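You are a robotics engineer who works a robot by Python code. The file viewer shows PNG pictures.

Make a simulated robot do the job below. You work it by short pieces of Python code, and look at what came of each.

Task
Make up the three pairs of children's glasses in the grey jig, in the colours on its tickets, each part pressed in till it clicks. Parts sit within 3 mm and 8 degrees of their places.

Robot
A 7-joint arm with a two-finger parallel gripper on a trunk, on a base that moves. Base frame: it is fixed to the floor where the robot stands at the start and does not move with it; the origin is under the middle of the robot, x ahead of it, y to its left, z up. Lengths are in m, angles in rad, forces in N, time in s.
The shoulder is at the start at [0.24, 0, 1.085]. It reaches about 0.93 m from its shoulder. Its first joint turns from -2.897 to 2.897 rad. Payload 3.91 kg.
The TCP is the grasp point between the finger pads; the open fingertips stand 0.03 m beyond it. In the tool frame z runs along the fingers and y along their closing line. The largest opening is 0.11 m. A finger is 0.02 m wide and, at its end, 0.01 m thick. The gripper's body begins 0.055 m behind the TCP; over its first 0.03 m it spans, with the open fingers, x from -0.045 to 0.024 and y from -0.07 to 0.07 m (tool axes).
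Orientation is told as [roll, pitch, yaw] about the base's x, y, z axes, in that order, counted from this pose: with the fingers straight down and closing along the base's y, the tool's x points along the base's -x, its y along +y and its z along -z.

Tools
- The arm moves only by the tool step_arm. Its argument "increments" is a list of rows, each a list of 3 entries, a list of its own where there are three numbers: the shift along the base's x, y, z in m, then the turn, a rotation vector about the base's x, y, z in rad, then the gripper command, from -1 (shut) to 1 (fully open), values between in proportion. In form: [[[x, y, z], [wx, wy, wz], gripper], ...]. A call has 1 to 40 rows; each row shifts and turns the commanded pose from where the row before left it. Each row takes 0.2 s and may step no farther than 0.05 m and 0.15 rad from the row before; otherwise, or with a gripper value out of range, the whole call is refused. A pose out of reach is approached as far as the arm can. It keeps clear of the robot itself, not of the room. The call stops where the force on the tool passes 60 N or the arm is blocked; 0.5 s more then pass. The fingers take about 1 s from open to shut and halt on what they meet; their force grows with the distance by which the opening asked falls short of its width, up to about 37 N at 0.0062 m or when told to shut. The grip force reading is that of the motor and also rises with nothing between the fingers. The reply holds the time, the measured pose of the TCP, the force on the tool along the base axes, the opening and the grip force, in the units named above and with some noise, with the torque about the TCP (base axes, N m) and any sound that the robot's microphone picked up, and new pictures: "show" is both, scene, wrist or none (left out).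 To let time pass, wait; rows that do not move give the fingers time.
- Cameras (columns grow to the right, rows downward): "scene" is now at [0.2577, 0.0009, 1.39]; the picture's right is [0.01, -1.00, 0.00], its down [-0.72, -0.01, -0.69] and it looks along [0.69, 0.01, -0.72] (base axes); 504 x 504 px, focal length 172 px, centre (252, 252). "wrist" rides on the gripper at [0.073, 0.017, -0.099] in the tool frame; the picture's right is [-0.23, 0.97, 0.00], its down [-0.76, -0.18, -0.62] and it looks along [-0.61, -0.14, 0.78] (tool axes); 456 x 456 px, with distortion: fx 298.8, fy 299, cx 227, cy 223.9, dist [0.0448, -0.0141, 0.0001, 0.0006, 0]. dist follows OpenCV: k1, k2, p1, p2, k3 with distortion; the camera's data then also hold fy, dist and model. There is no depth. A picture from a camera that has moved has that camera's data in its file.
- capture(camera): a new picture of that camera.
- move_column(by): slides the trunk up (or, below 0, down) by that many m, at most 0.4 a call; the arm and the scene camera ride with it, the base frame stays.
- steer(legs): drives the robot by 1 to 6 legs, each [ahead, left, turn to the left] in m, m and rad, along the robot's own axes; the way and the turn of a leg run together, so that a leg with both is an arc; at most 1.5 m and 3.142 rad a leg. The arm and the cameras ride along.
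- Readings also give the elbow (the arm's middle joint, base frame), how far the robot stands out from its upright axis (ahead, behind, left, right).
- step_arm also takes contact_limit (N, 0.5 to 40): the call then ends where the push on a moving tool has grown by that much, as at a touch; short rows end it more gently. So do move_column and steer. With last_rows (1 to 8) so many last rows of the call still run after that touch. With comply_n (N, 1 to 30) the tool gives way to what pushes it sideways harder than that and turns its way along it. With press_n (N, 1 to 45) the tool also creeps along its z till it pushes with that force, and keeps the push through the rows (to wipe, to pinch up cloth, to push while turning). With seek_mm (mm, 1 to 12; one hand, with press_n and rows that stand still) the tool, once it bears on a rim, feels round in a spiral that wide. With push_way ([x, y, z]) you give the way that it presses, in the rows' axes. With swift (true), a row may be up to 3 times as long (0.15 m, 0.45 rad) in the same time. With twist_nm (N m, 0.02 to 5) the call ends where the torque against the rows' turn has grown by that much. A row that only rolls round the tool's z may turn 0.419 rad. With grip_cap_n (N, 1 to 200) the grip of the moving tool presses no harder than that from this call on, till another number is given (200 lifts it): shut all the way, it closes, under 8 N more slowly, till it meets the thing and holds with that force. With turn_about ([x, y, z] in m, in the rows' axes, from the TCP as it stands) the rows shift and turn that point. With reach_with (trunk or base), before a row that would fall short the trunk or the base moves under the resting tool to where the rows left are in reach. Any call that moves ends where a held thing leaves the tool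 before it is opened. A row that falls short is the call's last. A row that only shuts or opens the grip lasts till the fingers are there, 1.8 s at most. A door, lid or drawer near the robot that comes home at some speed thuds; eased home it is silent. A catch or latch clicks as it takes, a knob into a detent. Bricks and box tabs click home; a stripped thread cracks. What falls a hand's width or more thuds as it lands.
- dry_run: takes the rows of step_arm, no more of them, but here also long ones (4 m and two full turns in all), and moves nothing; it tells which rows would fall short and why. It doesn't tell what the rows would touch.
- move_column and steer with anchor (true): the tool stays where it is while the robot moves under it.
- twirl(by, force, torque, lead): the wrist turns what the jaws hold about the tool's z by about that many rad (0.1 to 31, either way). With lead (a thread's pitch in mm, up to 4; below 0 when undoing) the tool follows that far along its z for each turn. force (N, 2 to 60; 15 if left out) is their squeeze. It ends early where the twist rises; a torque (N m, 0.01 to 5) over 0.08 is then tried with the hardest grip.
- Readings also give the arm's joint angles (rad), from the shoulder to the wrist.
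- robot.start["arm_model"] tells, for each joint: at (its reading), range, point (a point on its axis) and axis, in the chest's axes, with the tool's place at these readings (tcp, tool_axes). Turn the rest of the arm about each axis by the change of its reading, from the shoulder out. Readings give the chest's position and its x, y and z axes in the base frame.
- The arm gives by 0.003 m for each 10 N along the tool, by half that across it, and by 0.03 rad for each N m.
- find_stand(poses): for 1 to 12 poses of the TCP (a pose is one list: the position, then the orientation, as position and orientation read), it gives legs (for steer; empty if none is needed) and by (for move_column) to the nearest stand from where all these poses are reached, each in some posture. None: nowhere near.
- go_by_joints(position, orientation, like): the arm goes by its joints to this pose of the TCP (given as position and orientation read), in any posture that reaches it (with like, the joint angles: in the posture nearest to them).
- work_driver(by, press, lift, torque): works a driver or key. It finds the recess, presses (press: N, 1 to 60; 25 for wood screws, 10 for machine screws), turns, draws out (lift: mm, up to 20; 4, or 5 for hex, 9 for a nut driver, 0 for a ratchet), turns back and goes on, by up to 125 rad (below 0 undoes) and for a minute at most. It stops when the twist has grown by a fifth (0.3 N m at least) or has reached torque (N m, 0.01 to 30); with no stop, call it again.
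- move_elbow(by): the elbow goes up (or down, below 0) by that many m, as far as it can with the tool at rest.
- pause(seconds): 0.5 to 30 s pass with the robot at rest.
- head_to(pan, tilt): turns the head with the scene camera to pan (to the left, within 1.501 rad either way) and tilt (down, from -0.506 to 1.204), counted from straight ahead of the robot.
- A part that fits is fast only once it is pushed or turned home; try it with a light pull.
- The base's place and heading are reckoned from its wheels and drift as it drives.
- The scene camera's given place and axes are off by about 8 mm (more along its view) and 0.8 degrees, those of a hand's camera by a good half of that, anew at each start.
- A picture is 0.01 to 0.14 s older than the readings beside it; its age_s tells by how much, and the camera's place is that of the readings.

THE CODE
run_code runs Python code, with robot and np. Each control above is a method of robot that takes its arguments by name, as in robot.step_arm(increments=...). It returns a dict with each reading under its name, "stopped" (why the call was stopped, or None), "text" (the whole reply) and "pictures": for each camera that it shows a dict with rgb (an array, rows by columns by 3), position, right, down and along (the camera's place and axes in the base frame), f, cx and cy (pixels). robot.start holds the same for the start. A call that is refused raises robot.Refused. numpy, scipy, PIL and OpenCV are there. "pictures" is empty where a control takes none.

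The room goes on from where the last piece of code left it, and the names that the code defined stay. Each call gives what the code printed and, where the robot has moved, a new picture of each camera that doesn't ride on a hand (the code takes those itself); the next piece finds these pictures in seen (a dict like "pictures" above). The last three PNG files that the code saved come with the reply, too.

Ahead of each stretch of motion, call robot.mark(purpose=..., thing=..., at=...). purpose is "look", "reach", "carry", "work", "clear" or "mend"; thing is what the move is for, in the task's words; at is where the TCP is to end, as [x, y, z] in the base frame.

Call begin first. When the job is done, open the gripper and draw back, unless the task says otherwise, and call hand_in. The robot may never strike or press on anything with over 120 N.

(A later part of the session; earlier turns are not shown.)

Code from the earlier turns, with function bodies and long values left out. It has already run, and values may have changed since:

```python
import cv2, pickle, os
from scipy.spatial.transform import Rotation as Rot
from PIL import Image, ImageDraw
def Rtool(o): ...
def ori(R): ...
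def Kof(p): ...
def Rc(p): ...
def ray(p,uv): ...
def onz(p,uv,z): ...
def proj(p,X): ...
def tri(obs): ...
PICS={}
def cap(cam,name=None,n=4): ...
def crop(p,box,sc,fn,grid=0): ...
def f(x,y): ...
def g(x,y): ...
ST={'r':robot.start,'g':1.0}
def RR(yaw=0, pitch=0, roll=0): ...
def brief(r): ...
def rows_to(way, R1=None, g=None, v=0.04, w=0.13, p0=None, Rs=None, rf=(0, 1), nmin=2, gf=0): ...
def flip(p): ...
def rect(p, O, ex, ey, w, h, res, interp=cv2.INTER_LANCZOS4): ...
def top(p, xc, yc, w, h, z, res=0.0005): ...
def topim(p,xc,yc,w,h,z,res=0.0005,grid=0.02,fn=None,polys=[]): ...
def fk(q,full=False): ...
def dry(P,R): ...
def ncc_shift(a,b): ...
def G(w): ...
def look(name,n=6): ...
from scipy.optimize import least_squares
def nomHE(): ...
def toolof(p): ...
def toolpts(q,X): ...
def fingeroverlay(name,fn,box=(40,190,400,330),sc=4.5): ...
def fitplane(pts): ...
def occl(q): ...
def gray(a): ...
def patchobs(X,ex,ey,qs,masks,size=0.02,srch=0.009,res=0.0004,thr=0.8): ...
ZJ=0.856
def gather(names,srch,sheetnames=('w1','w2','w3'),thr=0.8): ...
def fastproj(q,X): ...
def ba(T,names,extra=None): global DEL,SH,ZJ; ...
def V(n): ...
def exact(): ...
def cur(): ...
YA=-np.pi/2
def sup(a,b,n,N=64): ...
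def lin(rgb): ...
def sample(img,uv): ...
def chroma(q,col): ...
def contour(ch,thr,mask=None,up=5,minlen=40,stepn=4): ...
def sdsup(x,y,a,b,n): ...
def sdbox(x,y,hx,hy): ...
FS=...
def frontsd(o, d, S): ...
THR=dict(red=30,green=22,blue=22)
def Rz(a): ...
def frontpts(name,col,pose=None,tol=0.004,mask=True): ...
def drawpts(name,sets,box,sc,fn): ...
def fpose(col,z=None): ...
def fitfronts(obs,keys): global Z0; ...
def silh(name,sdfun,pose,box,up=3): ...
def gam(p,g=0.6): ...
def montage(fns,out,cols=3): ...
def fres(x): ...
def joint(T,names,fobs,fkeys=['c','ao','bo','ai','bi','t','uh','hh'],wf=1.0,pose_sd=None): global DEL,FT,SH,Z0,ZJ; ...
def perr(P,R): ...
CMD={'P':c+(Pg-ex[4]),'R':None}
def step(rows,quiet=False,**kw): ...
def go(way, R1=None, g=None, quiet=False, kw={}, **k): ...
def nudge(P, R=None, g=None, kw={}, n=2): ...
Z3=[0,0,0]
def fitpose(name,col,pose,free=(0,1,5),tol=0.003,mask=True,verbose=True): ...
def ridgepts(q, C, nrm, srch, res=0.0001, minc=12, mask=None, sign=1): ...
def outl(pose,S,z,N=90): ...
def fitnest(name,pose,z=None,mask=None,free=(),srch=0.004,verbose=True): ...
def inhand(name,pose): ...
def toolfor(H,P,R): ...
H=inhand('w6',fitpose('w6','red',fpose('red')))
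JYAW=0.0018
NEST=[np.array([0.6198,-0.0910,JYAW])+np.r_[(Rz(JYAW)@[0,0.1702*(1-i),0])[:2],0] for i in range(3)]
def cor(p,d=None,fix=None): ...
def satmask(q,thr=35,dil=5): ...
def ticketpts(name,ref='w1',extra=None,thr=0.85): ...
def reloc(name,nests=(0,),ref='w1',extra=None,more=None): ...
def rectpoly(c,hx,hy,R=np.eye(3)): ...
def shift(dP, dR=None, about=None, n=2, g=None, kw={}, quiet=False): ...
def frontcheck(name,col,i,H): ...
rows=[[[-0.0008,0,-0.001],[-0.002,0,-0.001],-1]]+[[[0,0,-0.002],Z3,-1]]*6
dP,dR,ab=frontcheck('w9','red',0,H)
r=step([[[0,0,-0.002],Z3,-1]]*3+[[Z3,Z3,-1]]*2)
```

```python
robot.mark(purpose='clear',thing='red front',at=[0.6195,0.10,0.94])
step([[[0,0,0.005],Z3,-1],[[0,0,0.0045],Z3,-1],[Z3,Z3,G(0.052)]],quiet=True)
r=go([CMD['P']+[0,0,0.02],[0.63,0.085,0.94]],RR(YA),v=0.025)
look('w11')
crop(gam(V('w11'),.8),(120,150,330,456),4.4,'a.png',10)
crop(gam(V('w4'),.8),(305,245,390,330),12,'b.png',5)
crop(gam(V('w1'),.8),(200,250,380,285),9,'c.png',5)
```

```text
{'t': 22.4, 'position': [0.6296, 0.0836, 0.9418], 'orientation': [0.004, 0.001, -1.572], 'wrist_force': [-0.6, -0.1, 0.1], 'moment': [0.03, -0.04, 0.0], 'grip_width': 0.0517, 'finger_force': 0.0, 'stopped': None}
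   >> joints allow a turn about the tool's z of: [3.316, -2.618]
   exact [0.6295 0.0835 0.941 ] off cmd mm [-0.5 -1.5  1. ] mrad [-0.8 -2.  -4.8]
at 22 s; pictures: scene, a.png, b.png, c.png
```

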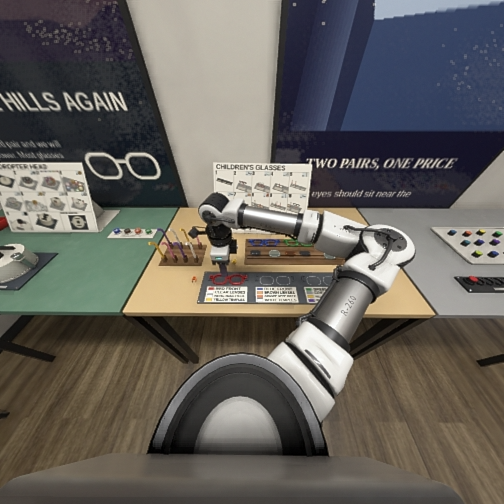

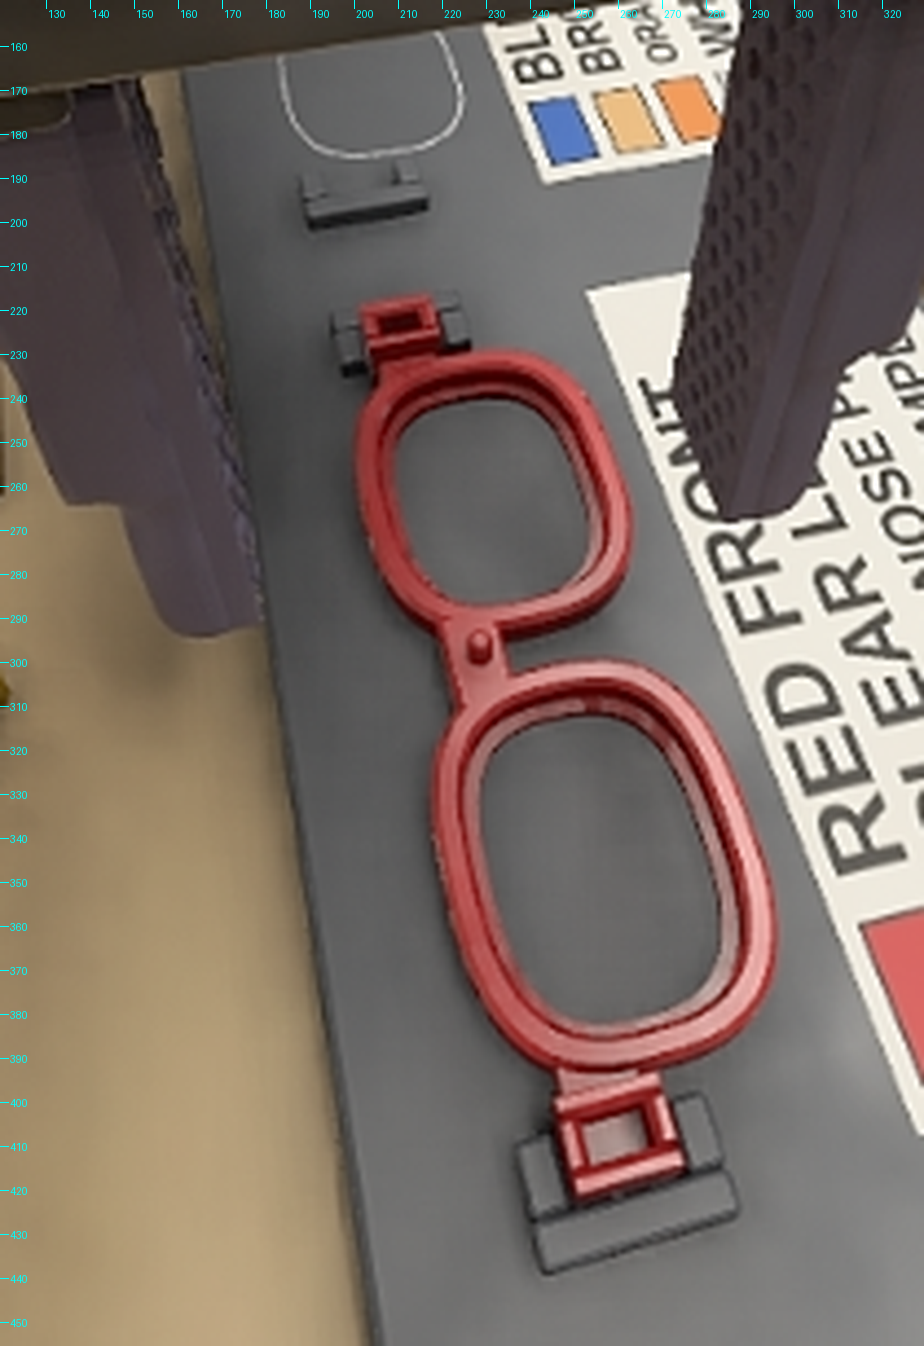

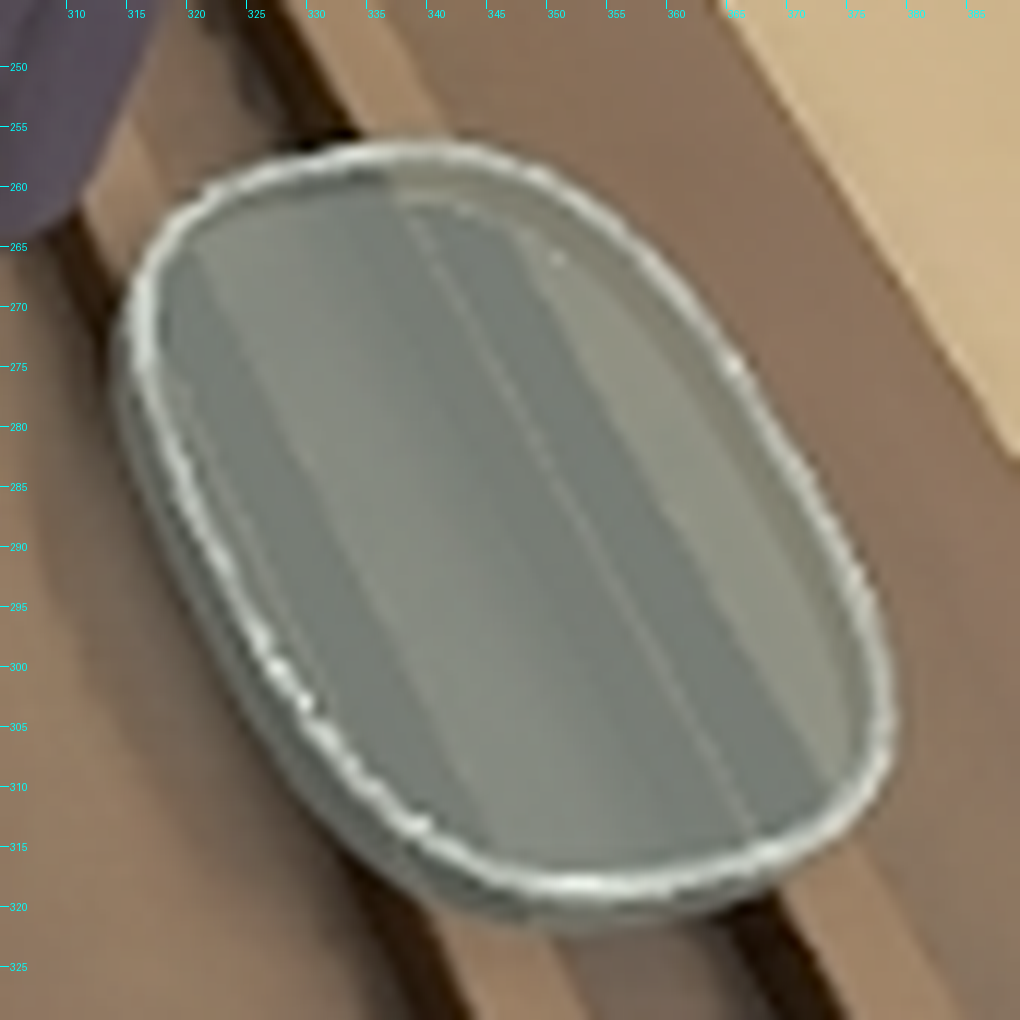

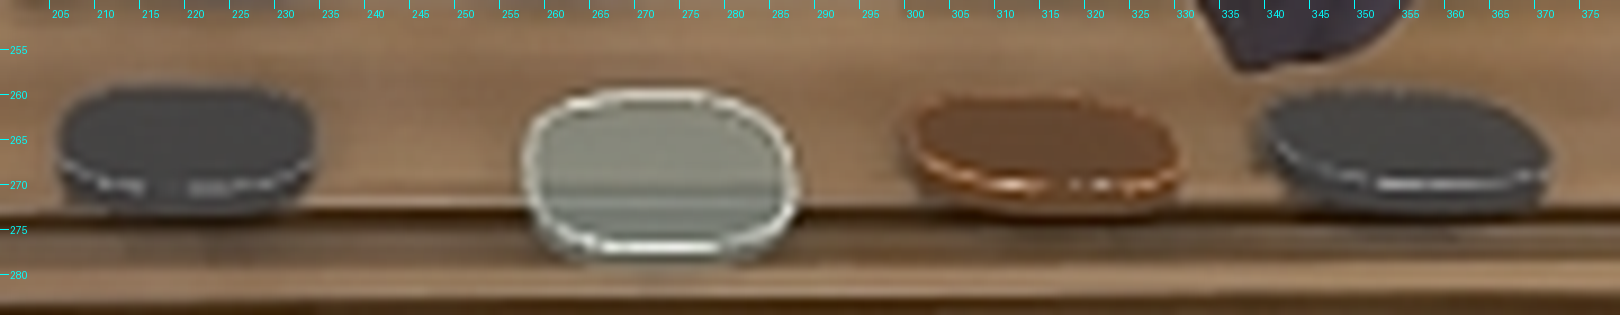

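```python
LS=dict(a=0.0212,b=0.0162,n=2.8,t=0.004,ao=0.0217,bo=0.0167)
def lenscurve(P,R,S=None,N=80):
    S=LS if S is None else S
    c=sup(S['a'],S['b'],S['n'],N);t=np.roll(c,-1,0)-np.roll(c,1,0);n=np.c_[t[:,1],-t[:,0]];n/=np.linalg.norm(n,axis=1)[:,None]
    return np.c_[c,np.zeros(N)]@R.T+P,np.c_[n,np.zeros(N)]@R.T
def onplane(q,uv,P,R):
    o=(q['position']-P)@R;d=ray(q,uv)@R;return o+d*(-o[2]/d[:,2])[:,None]
def fitlens(views,P,R,free=(0,1,2,5),sfree=(),srch=0.003,minc=10,usemask=True,verbose=True):
    # P is the middle of the lens's upper face
    P=np.array(P,float);S=dict(LS)
    for sr in (srch,0.0012,0.001):
        D=[]
        for n in views:
            q=cor(PICS[n]);C,N=lenscurve(P,R,S);uv=ridgepts(q,C,N,sr,minc=minc,mask=occl(q) if usemask else None)
            if len(uv)>3: D.append((q,uv))
        def un(x):
            v=np.zeros(6);v[list(free)]=x[:len(free)];S2=dict(S);S2.update(zip(sfree,x[len(free):]));return P+v[:3],Rot.from_rotvec(v[3:]).as_matrix()@R,S2
        def res(x):
            P2,R2,S2=un(x);out=[]
            for q,uv in D:
                Y=onplane(q,uv,P2,R2);out.append(sdsup(Y[:,0],Y[:,1],S2['a'],S2['b'],S2['n'])/np.linalg.norm(q['position']-P2)*299)
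            return np.concatenate(out)
        s=least_squares(res,np.r_[np.zeros(len(free)),[S[k] for k in sfree]],loss='cauchy',f_scale=0.3,x_scale=[.001 if i<3 else .02 for i in free]+[1 if k=='n' else .001 for k in sfree]);P,R,S=un(s.x)
    if verbose: print(views,P.round(4),Rot.from_matrix(R).as_rotvec().round(3),[len(u) for q,u in D],'mad',(1.48*np.median(abs(s.fun))).round(2),{k:round(float(S[k]),4) for k in sfree})
    return P,R,S
for vs in (['w1','w3'],['w1','w4'],['w3','w4'],['w1','w3','w4']):
    P,R,S=fitlens(vs,[0.7375,-0.322,0.869],np.eye(3),sfree=('a','b','n'))
LS.update(S);LENS={'clear2':(P,R)}
P,R,S=fitlens(['w1','w3','w0'],[0.747,-0.10,P[2]],np.eye(3),free=(0,1,2,4,5));LENS['clear1']=(P,R)
def overlay(name,curves,box,sc,fn,g=0.8):
    q=V(name);x0,y0,x1,y1=box
    im=Image.fromarray(gam(q,g)['rgb'][y0:y1,x0:x1]).resize((int((x1-x0)*sc),int((y1-y0)*sc)),Image.LANCZOS);d=ImageDraw.Draw(im)
    for C,col in curves:
        for u,v in (proj(q,C)-[x0,y0]+.5)*sc: d.ellipse([u-1,v-1,u+1,v+1],fill=col)
    im.save(fn)
def ring(P,R,a,b,z,n=2.8,N=90,off=(0,0)): return np.c_[sup(a,b,n,N)+off,np.full(N,z)]@R.T+P
P,R=LENS['clear2']
overlay('w4',[(ring(P,R,LS['a'],LS['b'],0),(255,0,0)),(ring(P,R,LS['a']+.0004,LS['b']+.0004,-0.003),(0,0,255)),(ring(P,R,LS['a']+.0004,LS['b']+.0004,-0.005),(0,255,0))],(305,245,390,330),12,'a.png')
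reloc('w11',(1,))
FR={}
FR['red']=fitpose('w11','red',(np.r_[NEST[0][:2],ZJ],Rz(JYAW)),(0,1,5));fitpose('w11','red',FR['red'],(0,1,2,5))
P,R=FR['red'];cs=[]
for s in(1,-1):
    cs+=[(ring(P,R,0.0224,0.0174,0.006,off=(0,s*.03)),(0,255,255)),(ring(P,R,0.022,0.017,0.002,off=(0,s*.03)),(255,255,0))]
overlay('w11',cs,(195,220,305,400),8,'b.png')
```

```text
['w1', 'w3'] [ 0.737  -0.3219  0.8676] [0. 0. 0.] [33, 53] mad 0.18 {'a': 0.0213, 'b': 0.0157, 'n': 2.8642}
['w1', 'w4'] [ 0.7371 -0.322   0.8679] [0.    0.    0.006] [34, 63] mad 0.12 {'a': 0.0214, 'b': 0.0159, 'n': 2.7793}
['w3', 'w4'] [ 0.7368 -0.3221  0.8674] [0.    0.    0.001] [57, 64] mad 0.16 {'a': 0.0214, 'b': 0.0159, 'n': 2.794}
['w1', 'w3', 'w4'] [ 0.737  -0.322   0.8677] [0.    0.    0.001] [34, 59, 64] mad 0.17 {'a': 0.0213, 'b': 0.0159, 'n': 2.8008}
['w1', 'w3', 'w0'] [ 0.746  -0.0988  0.8681] [0.    0.    0.027] [34, 23] mad 0.14 {}
  n [114, 48] mad [0.12, 0.39]
w11 fix mm [0.49 0.22 0.17] mrad [-1.5 -1.2  0.6]
w11 red [0.6201 0.0786 0.8578] [ 0.      0.     -0.0044] 992 mad 0.81
w11 red [0.6201 0.0786 0.8578] [ 0.      0.     -0.0045] 988 mad 0.8
at 22 s; pictures: a.png, b.png
```

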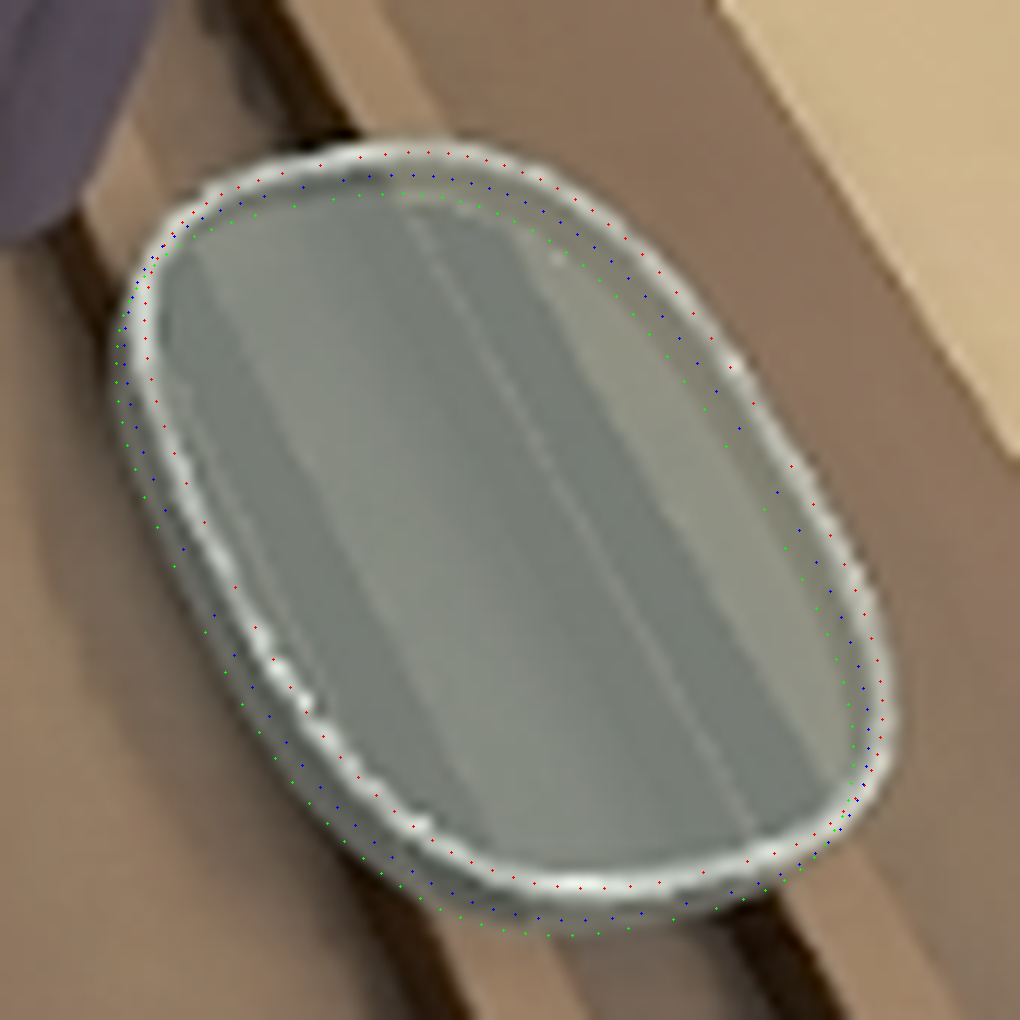

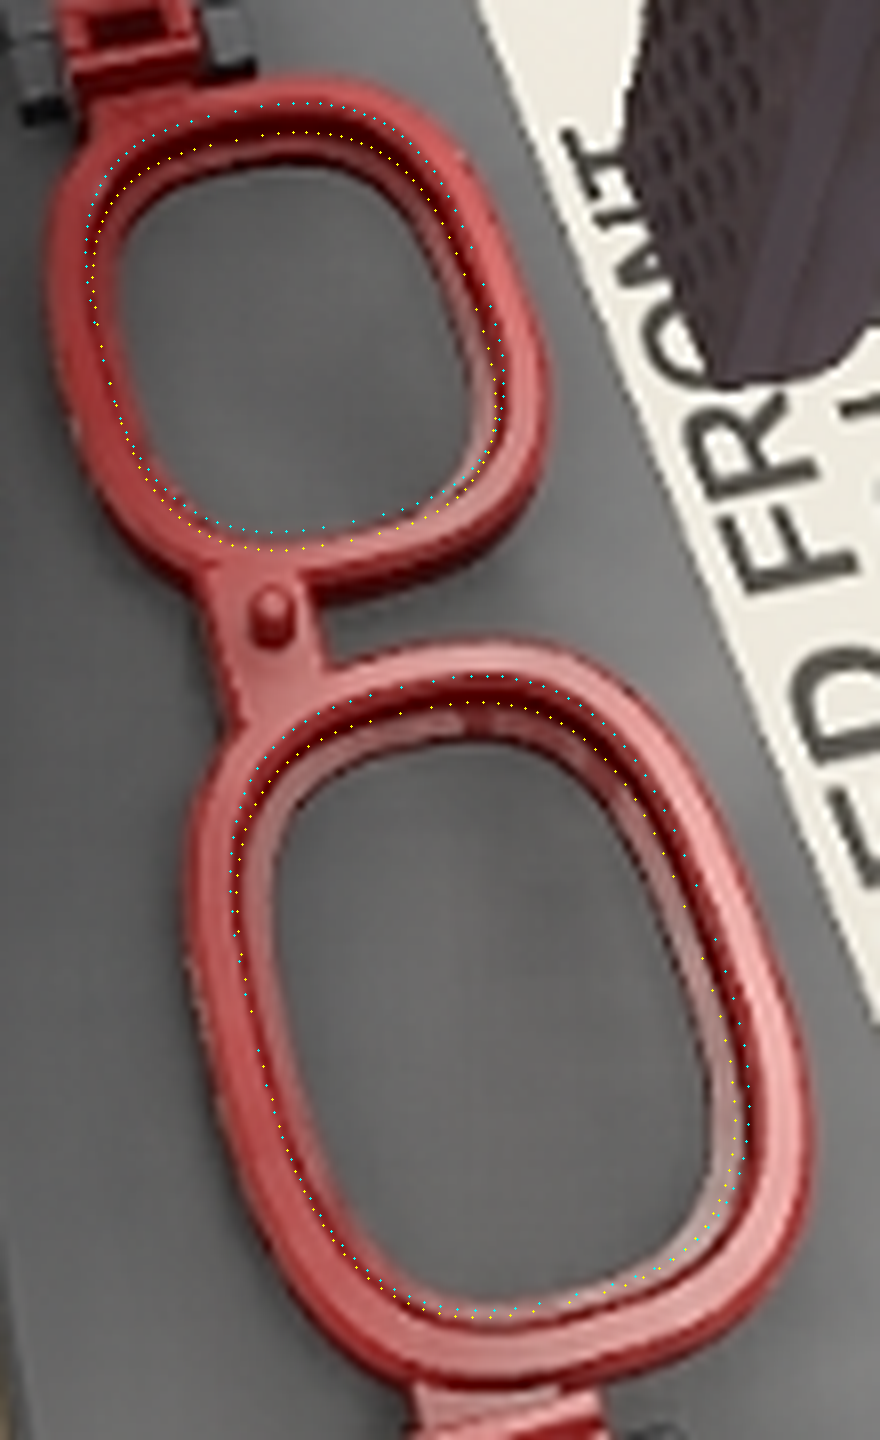

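```python
for n in('w8','w9','w10'):
    reloc(n,(),ref='w11');q=cor(PICS[n]);print(q['P'].round(4))
    ps=fitpose(n,'red',(q['P']+q['R']@H[0],q['R']@H[1]),(0,1,2,3,5));print(inhand(n,ps)[0].round(4))
P,R=LENS['clear1'];yw=Rot.from_matrix(R).as_rotvec()[2]
robot.mark(purpose='reach',thing='clear lens',at=[0.746,-0.0988,0.894])
r=go([[P[0]-0.01,P[1]+0.02,0.935],[P[0],P[1],0.912]],RR(YA+yw),G(0.046))
look('w12')
crop(gam(V('w12'),.8),(120,150,380,456),4.4,'a.png',10)
```

```text
n [40] mad [0.08]
w8 fix mm [0.51 0.29 0.34] mrad [ 0.   0.3 -0.4]
[0.6205 0.1091 0.897 ]
w8 red [0.6202 0.0784 0.864 ] [-0.0144  0.0034  0.0049] 621 mad 0.62
[-0.0309 -0.0006  0.0328]
  n [40] mad [0.18]
w9 fix mm [0.24 0.72 1.29] mrad [-0.2  0.4 -2.1]
[0.6194 0.1088 0.8896]
w9 red [0.6194 0.0784 0.857 ] [-0.0168  0.002   0.0073] 600 mad 0.7
[-0.0306 -0.0004  0.0324]
  n [40] mad [0.2]
w10 fix mm [0.16 0.72 1.24] mrad [-0.3  0.4 -2.1]
[0.6193 0.1088 0.8893]
w10 red [0.6193 0.0783 0.8568] [-0.0188 -0.0015  0.0054] 597 mad 0.69
[-0.0308 -0.0005  0.0323]
{'t': 24.4, 'position': [0.7445, -0.0999, 0.9136], 'orientation': [-0.003, 0.004, -1.546], 'wrist_force': [-0.7, 0.1, -0.3], 'moment': [-0.02, -0.03, 0.01], 'grip_width': 0.0485, 'finger_force': 0.0, 'stopped': None}
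   >> joints allow a turn about the tool's z of: [4.014, -2.094]
   exact [ 0.7456 -0.1014  0.913 ] off cmd mm [-0.4 -2.6  1. ] mrad [ 2.1  2.7 -4.4]
at 24 s; pictures: scene, a.png
```

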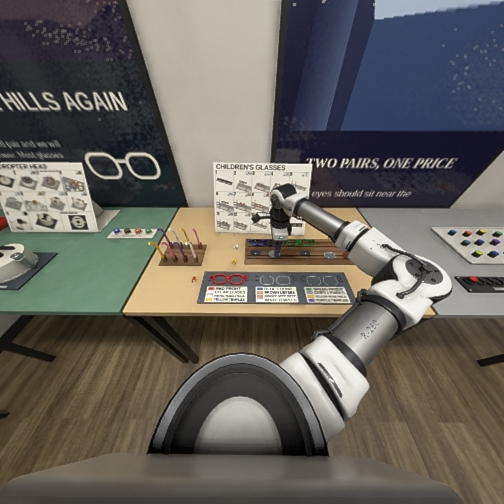

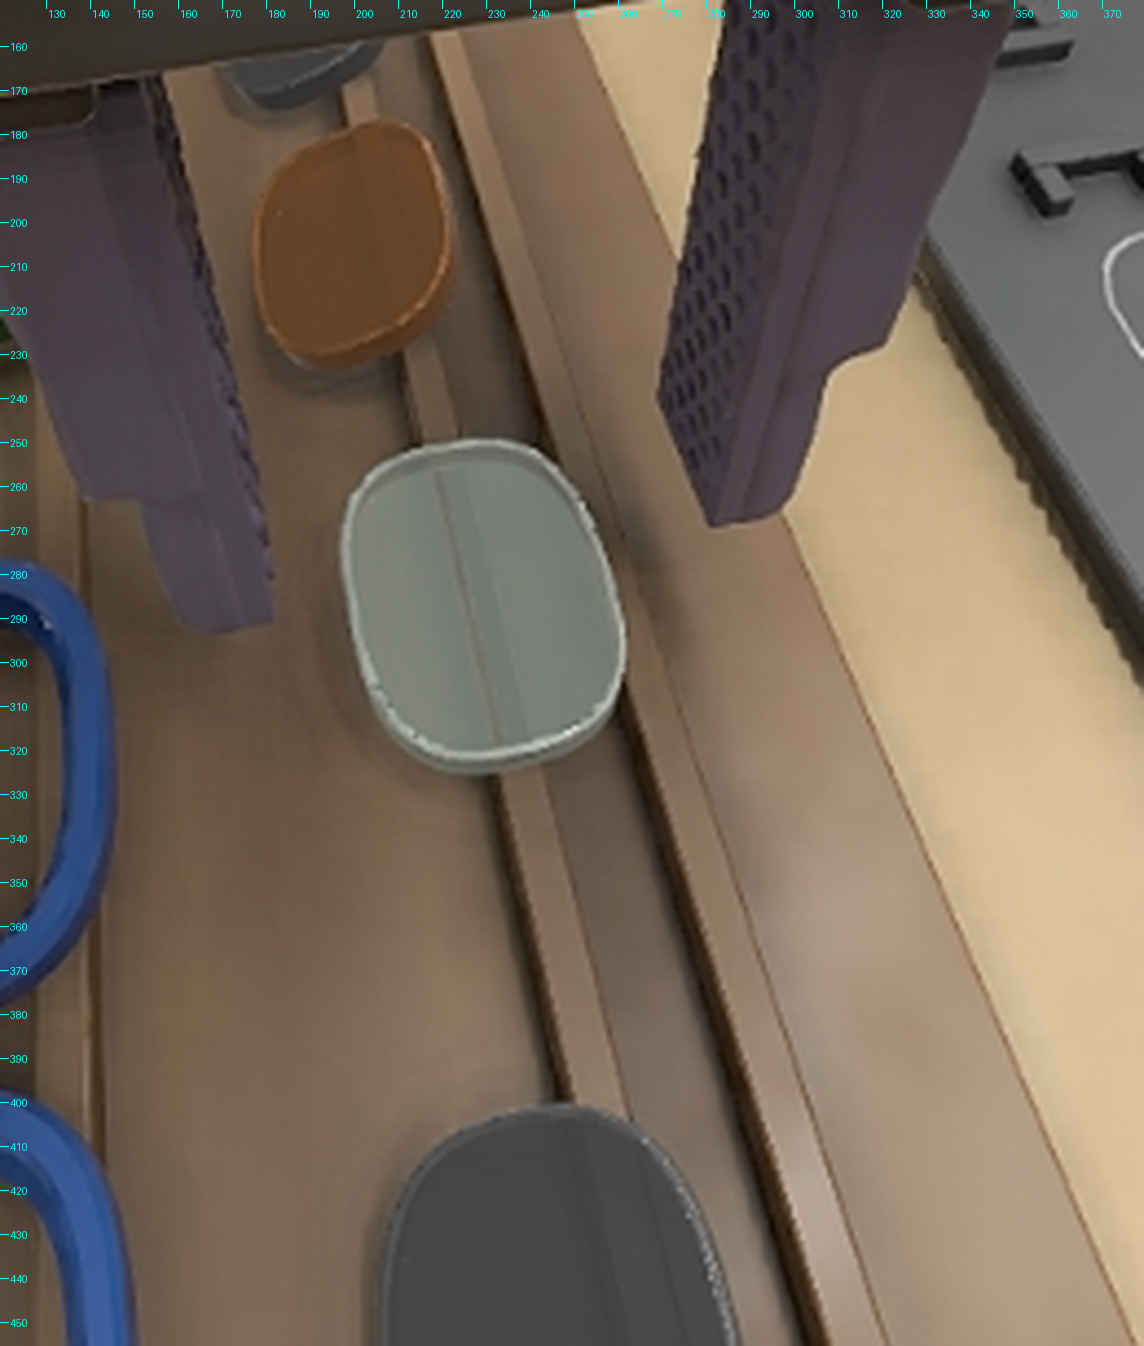

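```python
P,R,S=fitlens(['w12'],*LENS['clear1'],free=(0,1,5))
fitlens(['w12'],P,R,free=(0,1,2,5))
fitlens(['w12','w1'],P,R,free=(0,1,2,3,4,5))
q=cor(PICS['w12'])
yw=Rot.from_matrix(R).as_rotvec()[2]
Pg=np.array([P[0],P[1],P[2]+0.0262]);Rg=RR(YA+yw)
dP=Pg-q['P'];dR=Rot.from_matrix(Rg@q['R'].T).as_rotvec();print(dP,dR)
# the arm ends about 1 mm beyond its aim when going down
r=go(CMD['P']+dP+[0,0,0.0015],Rot.from_rotvec(dR).as_matrix()@CMD['R'],G(0.043),v=0.012)
look('w13');P2,R2,S=fitlens(['w13'],P,R,free=(0,1,2,5));print(inhand('w13',(P2,R2))[0].round(4))
P2,R2,S=fitlens(['w13'],P,R,free=(0,1,5));print(inhand('w13',(P2,R2))[0].round(4))
crop(gam(V('w13'),.8),(150,190,320,340),7,'a.png',10)
```

```text
['w12'] [ 0.7457 -0.0995  0.8681] [0.    0.    0.029] [80] mad 0.24 {}
['w12'] [ 0.7457 -0.0993  0.8684] [0.    0.    0.028] [80] mad 0.22 {}
['w12', 'w1'] [ 0.7457 -0.0992  0.8685] [-0.003 -0.008  0.028] [80, 33] mad 0.22 {}
[ 9.98266383e-05  1.89269871e-03 -1.86655456e-02] [-0.00208596 -0.00269619  0.00652681]
{'t': 25.5, 'position': [0.7474, -0.0983, 0.8958], 'orientation': [-0.001, 0.003, -1.536], 'wrist_force': [-0.6, -0.6, 0.6], 'moment': [0.02, 0.03, -0.02], 'grip_width': 0.0436, 'finger_force': 0.0, 'stopped': None}
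   >> joints allow a turn about the tool's z of: [3.84, -2.094]
   exact [ 0.7474 -0.0974  0.8946] off cmd mm [ 1.4 -0.5 -0.3] mrad [ 4.   4.7 -3.1]
['w13'] [ 0.7467 -0.0979  0.8676] [0.   0.   0.03] [74] mad 0.27 {}
[-0.0005 -0.0007  0.027 ]
['w13'] [ 0.7468 -0.0976  0.8681] [0.    0.    0.026] [73] mad 0.24 {}
[-0.0002 -0.0006  0.0265]
at 26 s; pictures: scene, a.png
```

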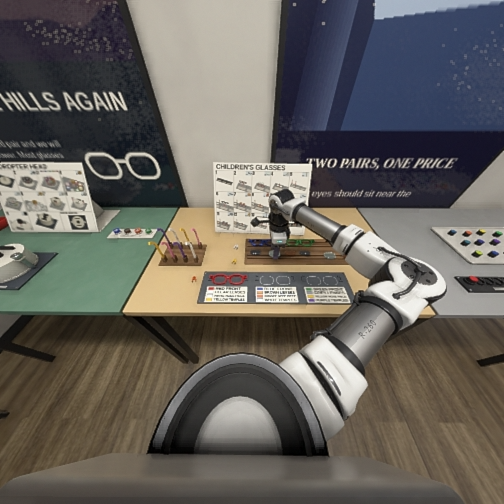

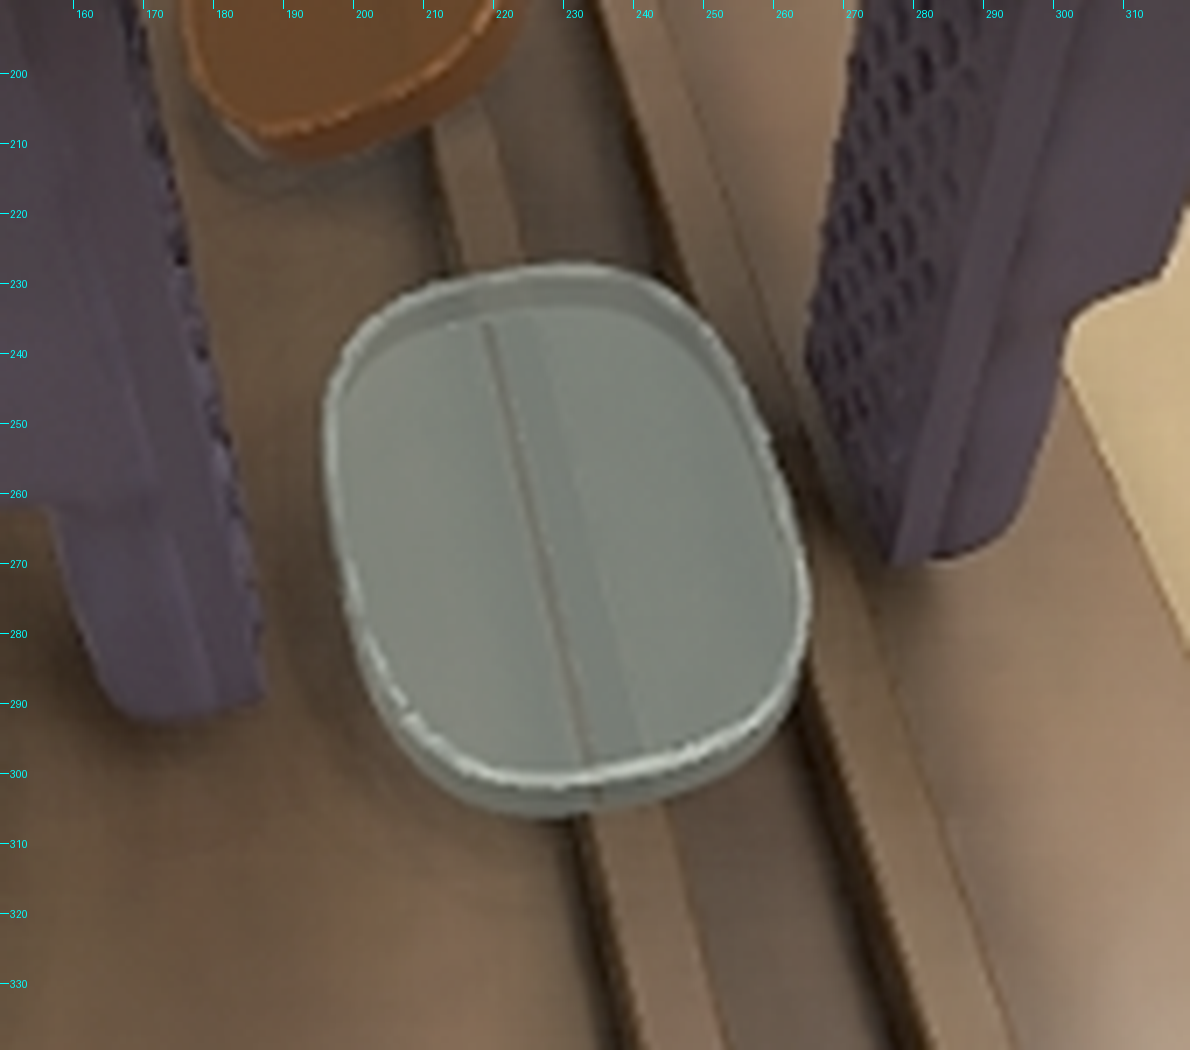

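```python
r=step([[[-0.0004,0,-0.0004],Z3,G(0.039)],[Z3,Z3,-1]],grip_cap_n=12)
look('w14');P2,R2,S=fitlens(['w14'],P2,R2,free=(0,1,2,3,4,5),usemask=False);HL=inhand('w14',(P2,R2));print(HL[0].round(4),Rot.from_matrix(HL[1]@RR(YA)).as_rotvec().round(3))
crop(gam(V('w14'),.8),(150,190,320,340),7,'a.png',10)
```

```text
{'t': 26.9, 'position': [0.7459, -0.0985, 0.8956], 'orientation': [0.006, 0.002, -1.539], 'wrist_force': [0.0, 0.0, -0.8], 'moment': [0.0, 0.0, 0.01], 'grip_width': 0.0317, 'finger_force': 10.2, 'stopped': None}
   >> joints allow a turn about the tool's z of: [3.84, -2.094]
   exact [ 0.7457 -0.0987  0.895 ] off cmd mm [ 0.1 -1.8  0.6] mrad [ 3.3  0.2 -2.4]
['w14'] [ 0.7456 -0.0993  0.8678] [-0.022  0.006  0.047] [73] mad 0.24 {}
[-0.0006 -0.0002  0.0273] [ 0.009 -0.023 -0.015]
at 27 s; pictures: scene, a.png
```

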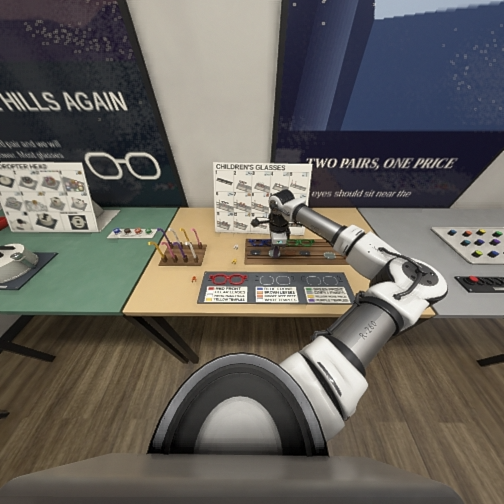

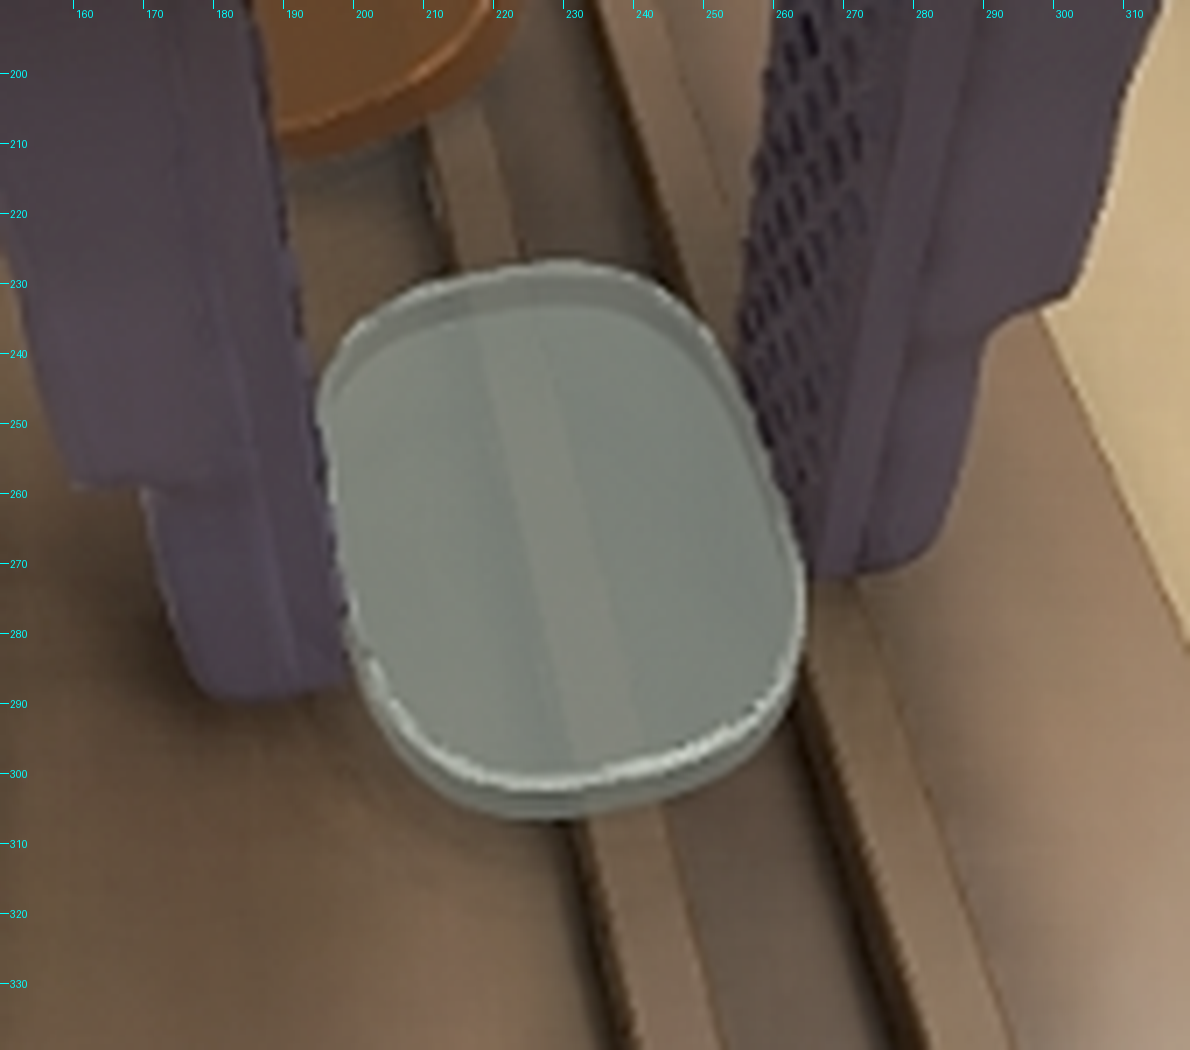

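```python
P2,R2,S=fitlens(['w14'],P2,Rz(0.047),free=(0,1,2,5),usemask=False);HL=inhand('w14',(P2,R2))
Pf,Rf=FR['red'];seat=Pf+Rf@[0,0.030,0]
Pt,Rt=toolfor(HL,np.r_[seat[:2],ZJ+0.006+0.008+0.005],Rf);print(Pt,ori(Rt))
robot.mark(purpose='carry',thing='clear lens',at=[round(Pt[0],4),round(Pt[1],4),0.894])
r=go([CMD['P']+[0,0,0.032],Pt+[0.01,-0.015,0.025],Pt+[0,0.0012,0]],Rt,v=0.035)
look('w15');q=cor(PICS['w15'])
crop(gam(V('w15'),.8),(140,140,330,380),5.5,'a.png',10)
```

```text
['w14'] [ 0.7458 -0.0986  0.8691] [0.    0.    0.037] [72] mad 0.26 {}
[0.6201911  0.10845658 0.9027933 ] [ 2.53485595e-03  1.17524316e-03 -1.58102770e+00]
{'t': 29.1, 'position': [0.619, 0.1082, 0.9046], 'orientation': [0.005, 0.003, -1.584], 'wrist_force': [0.1, 0.2, 0.6], 'moment': [0.01, -0.02, 0.02], 'grip_width': 0.0317, 'finger_force': 10.3, 'stopped': None}
   >> joints allow a turn about the tool's z of: [3.316, -2.793]
   exact [0.6196 0.1073 0.9037] off cmd mm [-0.6 -2.3  0.9] mrad [-1.6 -1.9 -2.7]
at 29 s; pictures: scene, a.png
```

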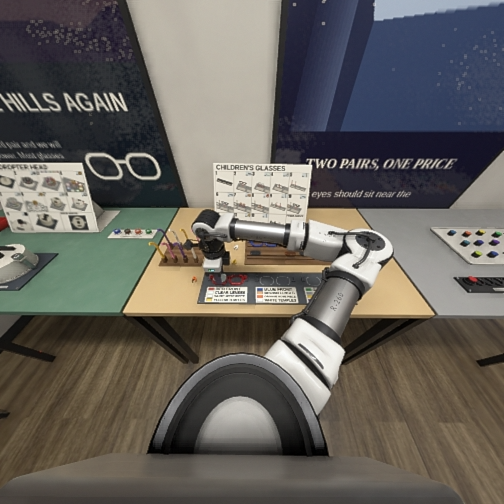

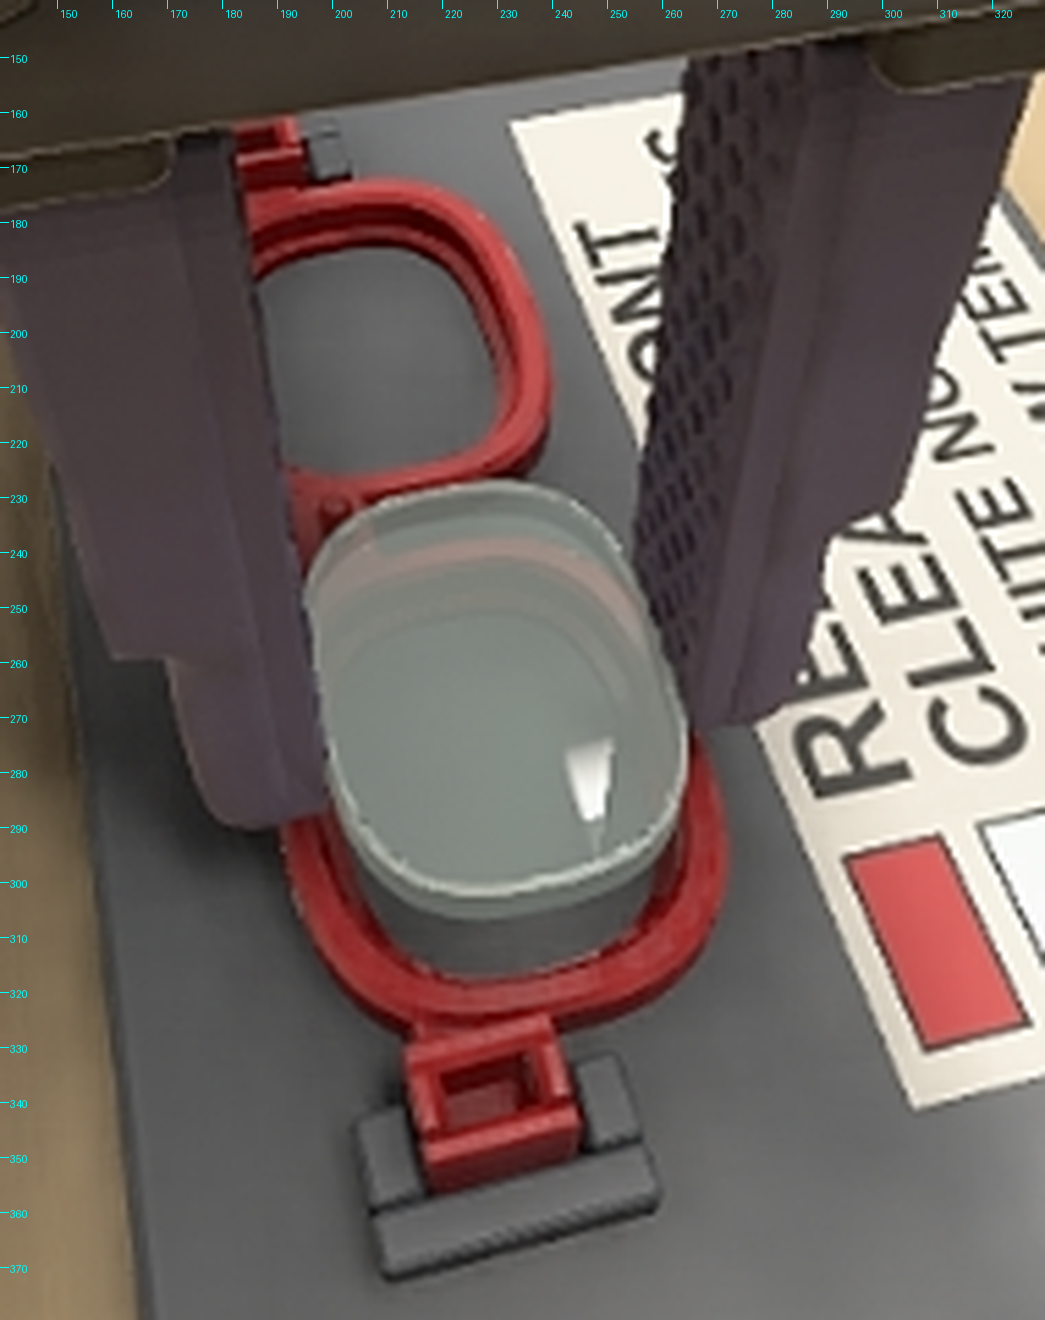

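```python
BG=dict(red=12,green=12,blue=22)
def frontpts(name,col,pose=None,tol=0.004,mask=True):
    q=cor(PICS[name]);ch=cv2.GaussianBlur(chroma(q,col),(0,0),0.5);k=cv2.getStructuringElement(cv2.MORPH_ELLIPSE,(7,7))
    mx=cv2.dilate(ch,k);mn=cv2.erode(ch,k);mid=cv2.GaussianBlur((mx+mn)/2,(0,0),1.0)
    bad=((mx-mn)<28)|(mn>BG[col])|(mx<THR[col]+8)
    m=occl(q) if mask is True else mask
    e=np.where(mx<THR[col],-5,ch-mid).astype(np.float32)
    uv=contour(e,0,(bad|(m>0)).astype(np.uint8))
    if pose is not None and len(uv):
        P,R=pose;d=ray(q,uv)@R;o=(q['position']-P)@R;uv=uv[abs(frontsd(o,d,FS))<tol]
    return uv
def fitshape(views,keys):
    D=[(cor(PICS[n]),ray(cor(PICS[n]),frontpts(n,c,ps,0.0012)[::2]),ps) for n,c,ps in views];k=len(keys)
    def res(x,det=False):
        S=dict(FS);S.update(zip(keys,x));out=[]
        for j,(q,d,(P,R)) in enumerate(D):
            v=x[k+3*j:k+3*j+3];P=P+[v[0],v[1],0];R=Rz(v[2])@R
            e=frontsd((q['position']-P)@R,d@R,S)/np.linalg.norm(q['position']-P)*299;out.append(e)
            if det: print(len(e),(1.48*np.median(abs(e))).round(2),P.round(4),Rot.from_matrix(R).as_rotvec()[2].round(4))
        return np.concatenate(out)
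    s=least_squares(res,np.r_[[FS[a] for a in keys],np.zeros(3*len(D))],loss='cauchy',f_scale=0.4,x_scale=[1 if a in('no','ni') else .001 for a in keys]+[.001,.001,.01]*len(D))
    FS.update(zip(keys,s.x));res(s.x,True);print({a:round(float(v),4) for a,v in FS.items()})
Z0=0.8628
fitshape([('w11','red',FR['red']),('w4','red',fpose('red')),('w3','green',fpose('green')),('w1','blue',fpose('blue')),('w5','red',fitpose('w5','red',fpose('red')))],['c','ao','bo','no','ai','bi','ni','t','uh','vh','hu','hv','hh','vb','hb','ds','zl'])
FR['red']=fitpose('w11','red',FR['red'])
def lensmask(q,P,R,pad=0.0012):
    m=np.zeros((456,456),np.uint8);C=np.vstack([ring(P,R,0.0217+pad,0.0163+pad,z) for z in(0.0005,-0.0055)])
    cv2.fillConvexPoly(m,cv2.convexHull(proj(q,C).round().astype(np.int32)),1);return m
def lenscheck(name,col,side,HL,ref,fitz=False):
    reloc(name,(),ref=ref);q=cor(PICS[name]);P=q['P']+q['R']@HL[0];R=q['R']@HL[1]
    Pf,Rf=fitpose(name,col,FR[col],mask=occl(q)|lensmask(q,P,R),tol=0.002)
    seat=Pf+Rf@[0,side*0.030,0.006];bot=P+R@[0,0,-0.005]
    dP=seat-bot;dR=Rot.from_matrix(Rf@R.T).as_rotvec();dR[2]=(dR[2]+np.pi/2)%np.pi-np.pi/2
    print('lens underside to rim top mm',(dP*1000).round(2),'mrad',(dR*1000).round(1));return dP,dR,bot-q['P']
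q=cor(PICS['w15'])
for fr in ((0,1,5),(0,1,2,5),(0,1,2,3,4,5)):
    P2,R2,S=fitlens(['w15'],q['P']+q['R']@HL[0],q['R']@HL[1],free=fr,usemask=False,srch=0.0012,minc=6);print(inhand('w15',(P2,R2))[0].round(4))
dP,dR,ab=lenscheck('w15','red',1,HL,'w11')
```

```text
w5 red [ 0.8115 -0.3628  0.8628] [0.     0.     0.0014] 905 mad 0.59
465 0.52 [0.6202 0.079  0.8578] -0.0031
426 0.24 [ 0.8128 -0.3627  0.8628] 0.0029
371 0.25 [ 0.8129 -0.211   0.8628] 0.001
158 0.35 [ 0.8133 -0.059   0.8628] 0.0018
452 0.3 [ 0.8114 -0.3627  0.8628] 0.0017
{'c': 0.0299, 'ao': 0.0258, 'bo': 0.0207, 'no': 2.7405, 'ai': 0.0206, 'bi': 0.0154, 'ni': 2.6935, 'ds': 0.0022, 'zl': 0.0014, 't': 0.0063, 'uh': 0.0622, 'vh': 0.008, 'hu': 0.0046, 'hv': 0.0061, 'hh': 0.0108, 'vb': 0.0095, 'hb': 0.0043, 'hl': 0.0049}
w11 red [0.6202 0.079  0.8578] [ 0.      0.     -0.0034] 990 mad 0.55
['w15'] [0.6196 0.1074 0.8777] [-0.002 -0.002 -0.02 ] [72] mad 0.25 {}
[ 0.0001 -0.0001  0.026 ]
['w15'] [0.6196 0.1075 0.8779] [-0.002 -0.002 -0.02 ] [70] mad 0.26 {}
[ 0.0002 -0.0001  0.0258]
['w15'] [0.6195 0.1068 0.8767] [-0.02   0.004 -0.003] [72] mad 0.22 {}
[-0.0005 -0.0002  0.027 ]
  n [42] mad [0.11]
w15 fix mm [-0.18  0.79 -0.62] mrad [ 0.1 -0.2 -1.3]
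w15 red [0.62   0.0794 0.8578] [0.     0.     0.0055] 444 mad 0.42
lens underside to rim top mm [ 0.33  1.21 -8.32] mrad [ 1.5  2.  13.9]
at 29 s; pictures: none, as the robot has not moved
```

```python
for n in('w12','w13','w14'):
    for fr in((0,1,2,5),(0,1,2,3,4,5)):
        a=fitlens([n],*LENS['clear1'],free=fr,usemask=False);print('   ',inhand(n,a[:2])[0].round(4))
for n in('w4','w5'): fitpose(n,'red',fpose('red'),(0,1,2,3,4,5))
fitpose('w11','red',FR['red'],(0,1,2,3,4,5))
P=q['P']+q['R']@HL[0];R=q['R']@HL[1]
P2,R2,S=fitlens(['w15'],P,R,free=(0,1,2,3,4,5),usemask=False,srch=0.0012,minc=6)
P3,R3,S=fitlens(['w15'],P,R,free=(0,1,2,5),usemask=False,srch=0.0012,minc=6)
overlay('w15',[(ring(P2,R2,LS['a'],LS['b'],0),(255,0,0)),(ring(P3,R3,LS['a'],LS['b'],0),(0,0,255))],(185,220,275,315),13,'a.png')
```

```text
['w12'] [ 0.7457 -0.0993  0.8684] [0.    0.    0.028] [80] mad 0.2 {}
    [0.002  0.0003 0.0445]
['w12'] [ 0.7457 -0.0995  0.868 ] [-0.009 -0.005  0.03 ] [80] mad 0.19 {}
    [0.0017 0.0002 0.045 ]
['w13'] [ 0.7467 -0.0979  0.8675] [0.    0.    0.028] [79] mad 0.22 {}
    [-0.0005 -0.0007  0.027 ]
['w13'] [ 0.7466 -0.0984  0.8667] [-0.017 -0.008  0.03 ] [79] mad 0.17 {}
    [-0.001  -0.0008  0.0279]
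['w14'] [ 0.7458 -0.0986  0.8691] [0.    0.    0.037] [73] mad 0.23 {}
    [0.0001 0.     0.026 ]
['w14'] [ 0.7456 -0.0993  0.8678] [-0.023  0.005  0.047] [73] mad 0.24 {}
    [-0.0006 -0.0002  0.0273]
w4 red [ 0.8128 -0.3626  0.863 ] [0.0049 0.0056 0.0026] 880 mad 0.26
w5 red [ 0.8113 -0.3629  0.8626] [-0.0069 -0.001   0.0022] 917 mad 0.26
w11 red [0.6203 0.0804 0.8601] [ 0.0097 -0.0207 -0.0002] 946 mad 0.41
['w15'] [0.6193 0.1077 0.8762] [-0.018  0.006 -0.003] [73] mad 0.24 {}
['w15'] [0.6194 0.1083 0.8772] [-0.002 -0.002 -0.021] [70] mad 0.23 {}
at 29 s; pictures: a.png
```

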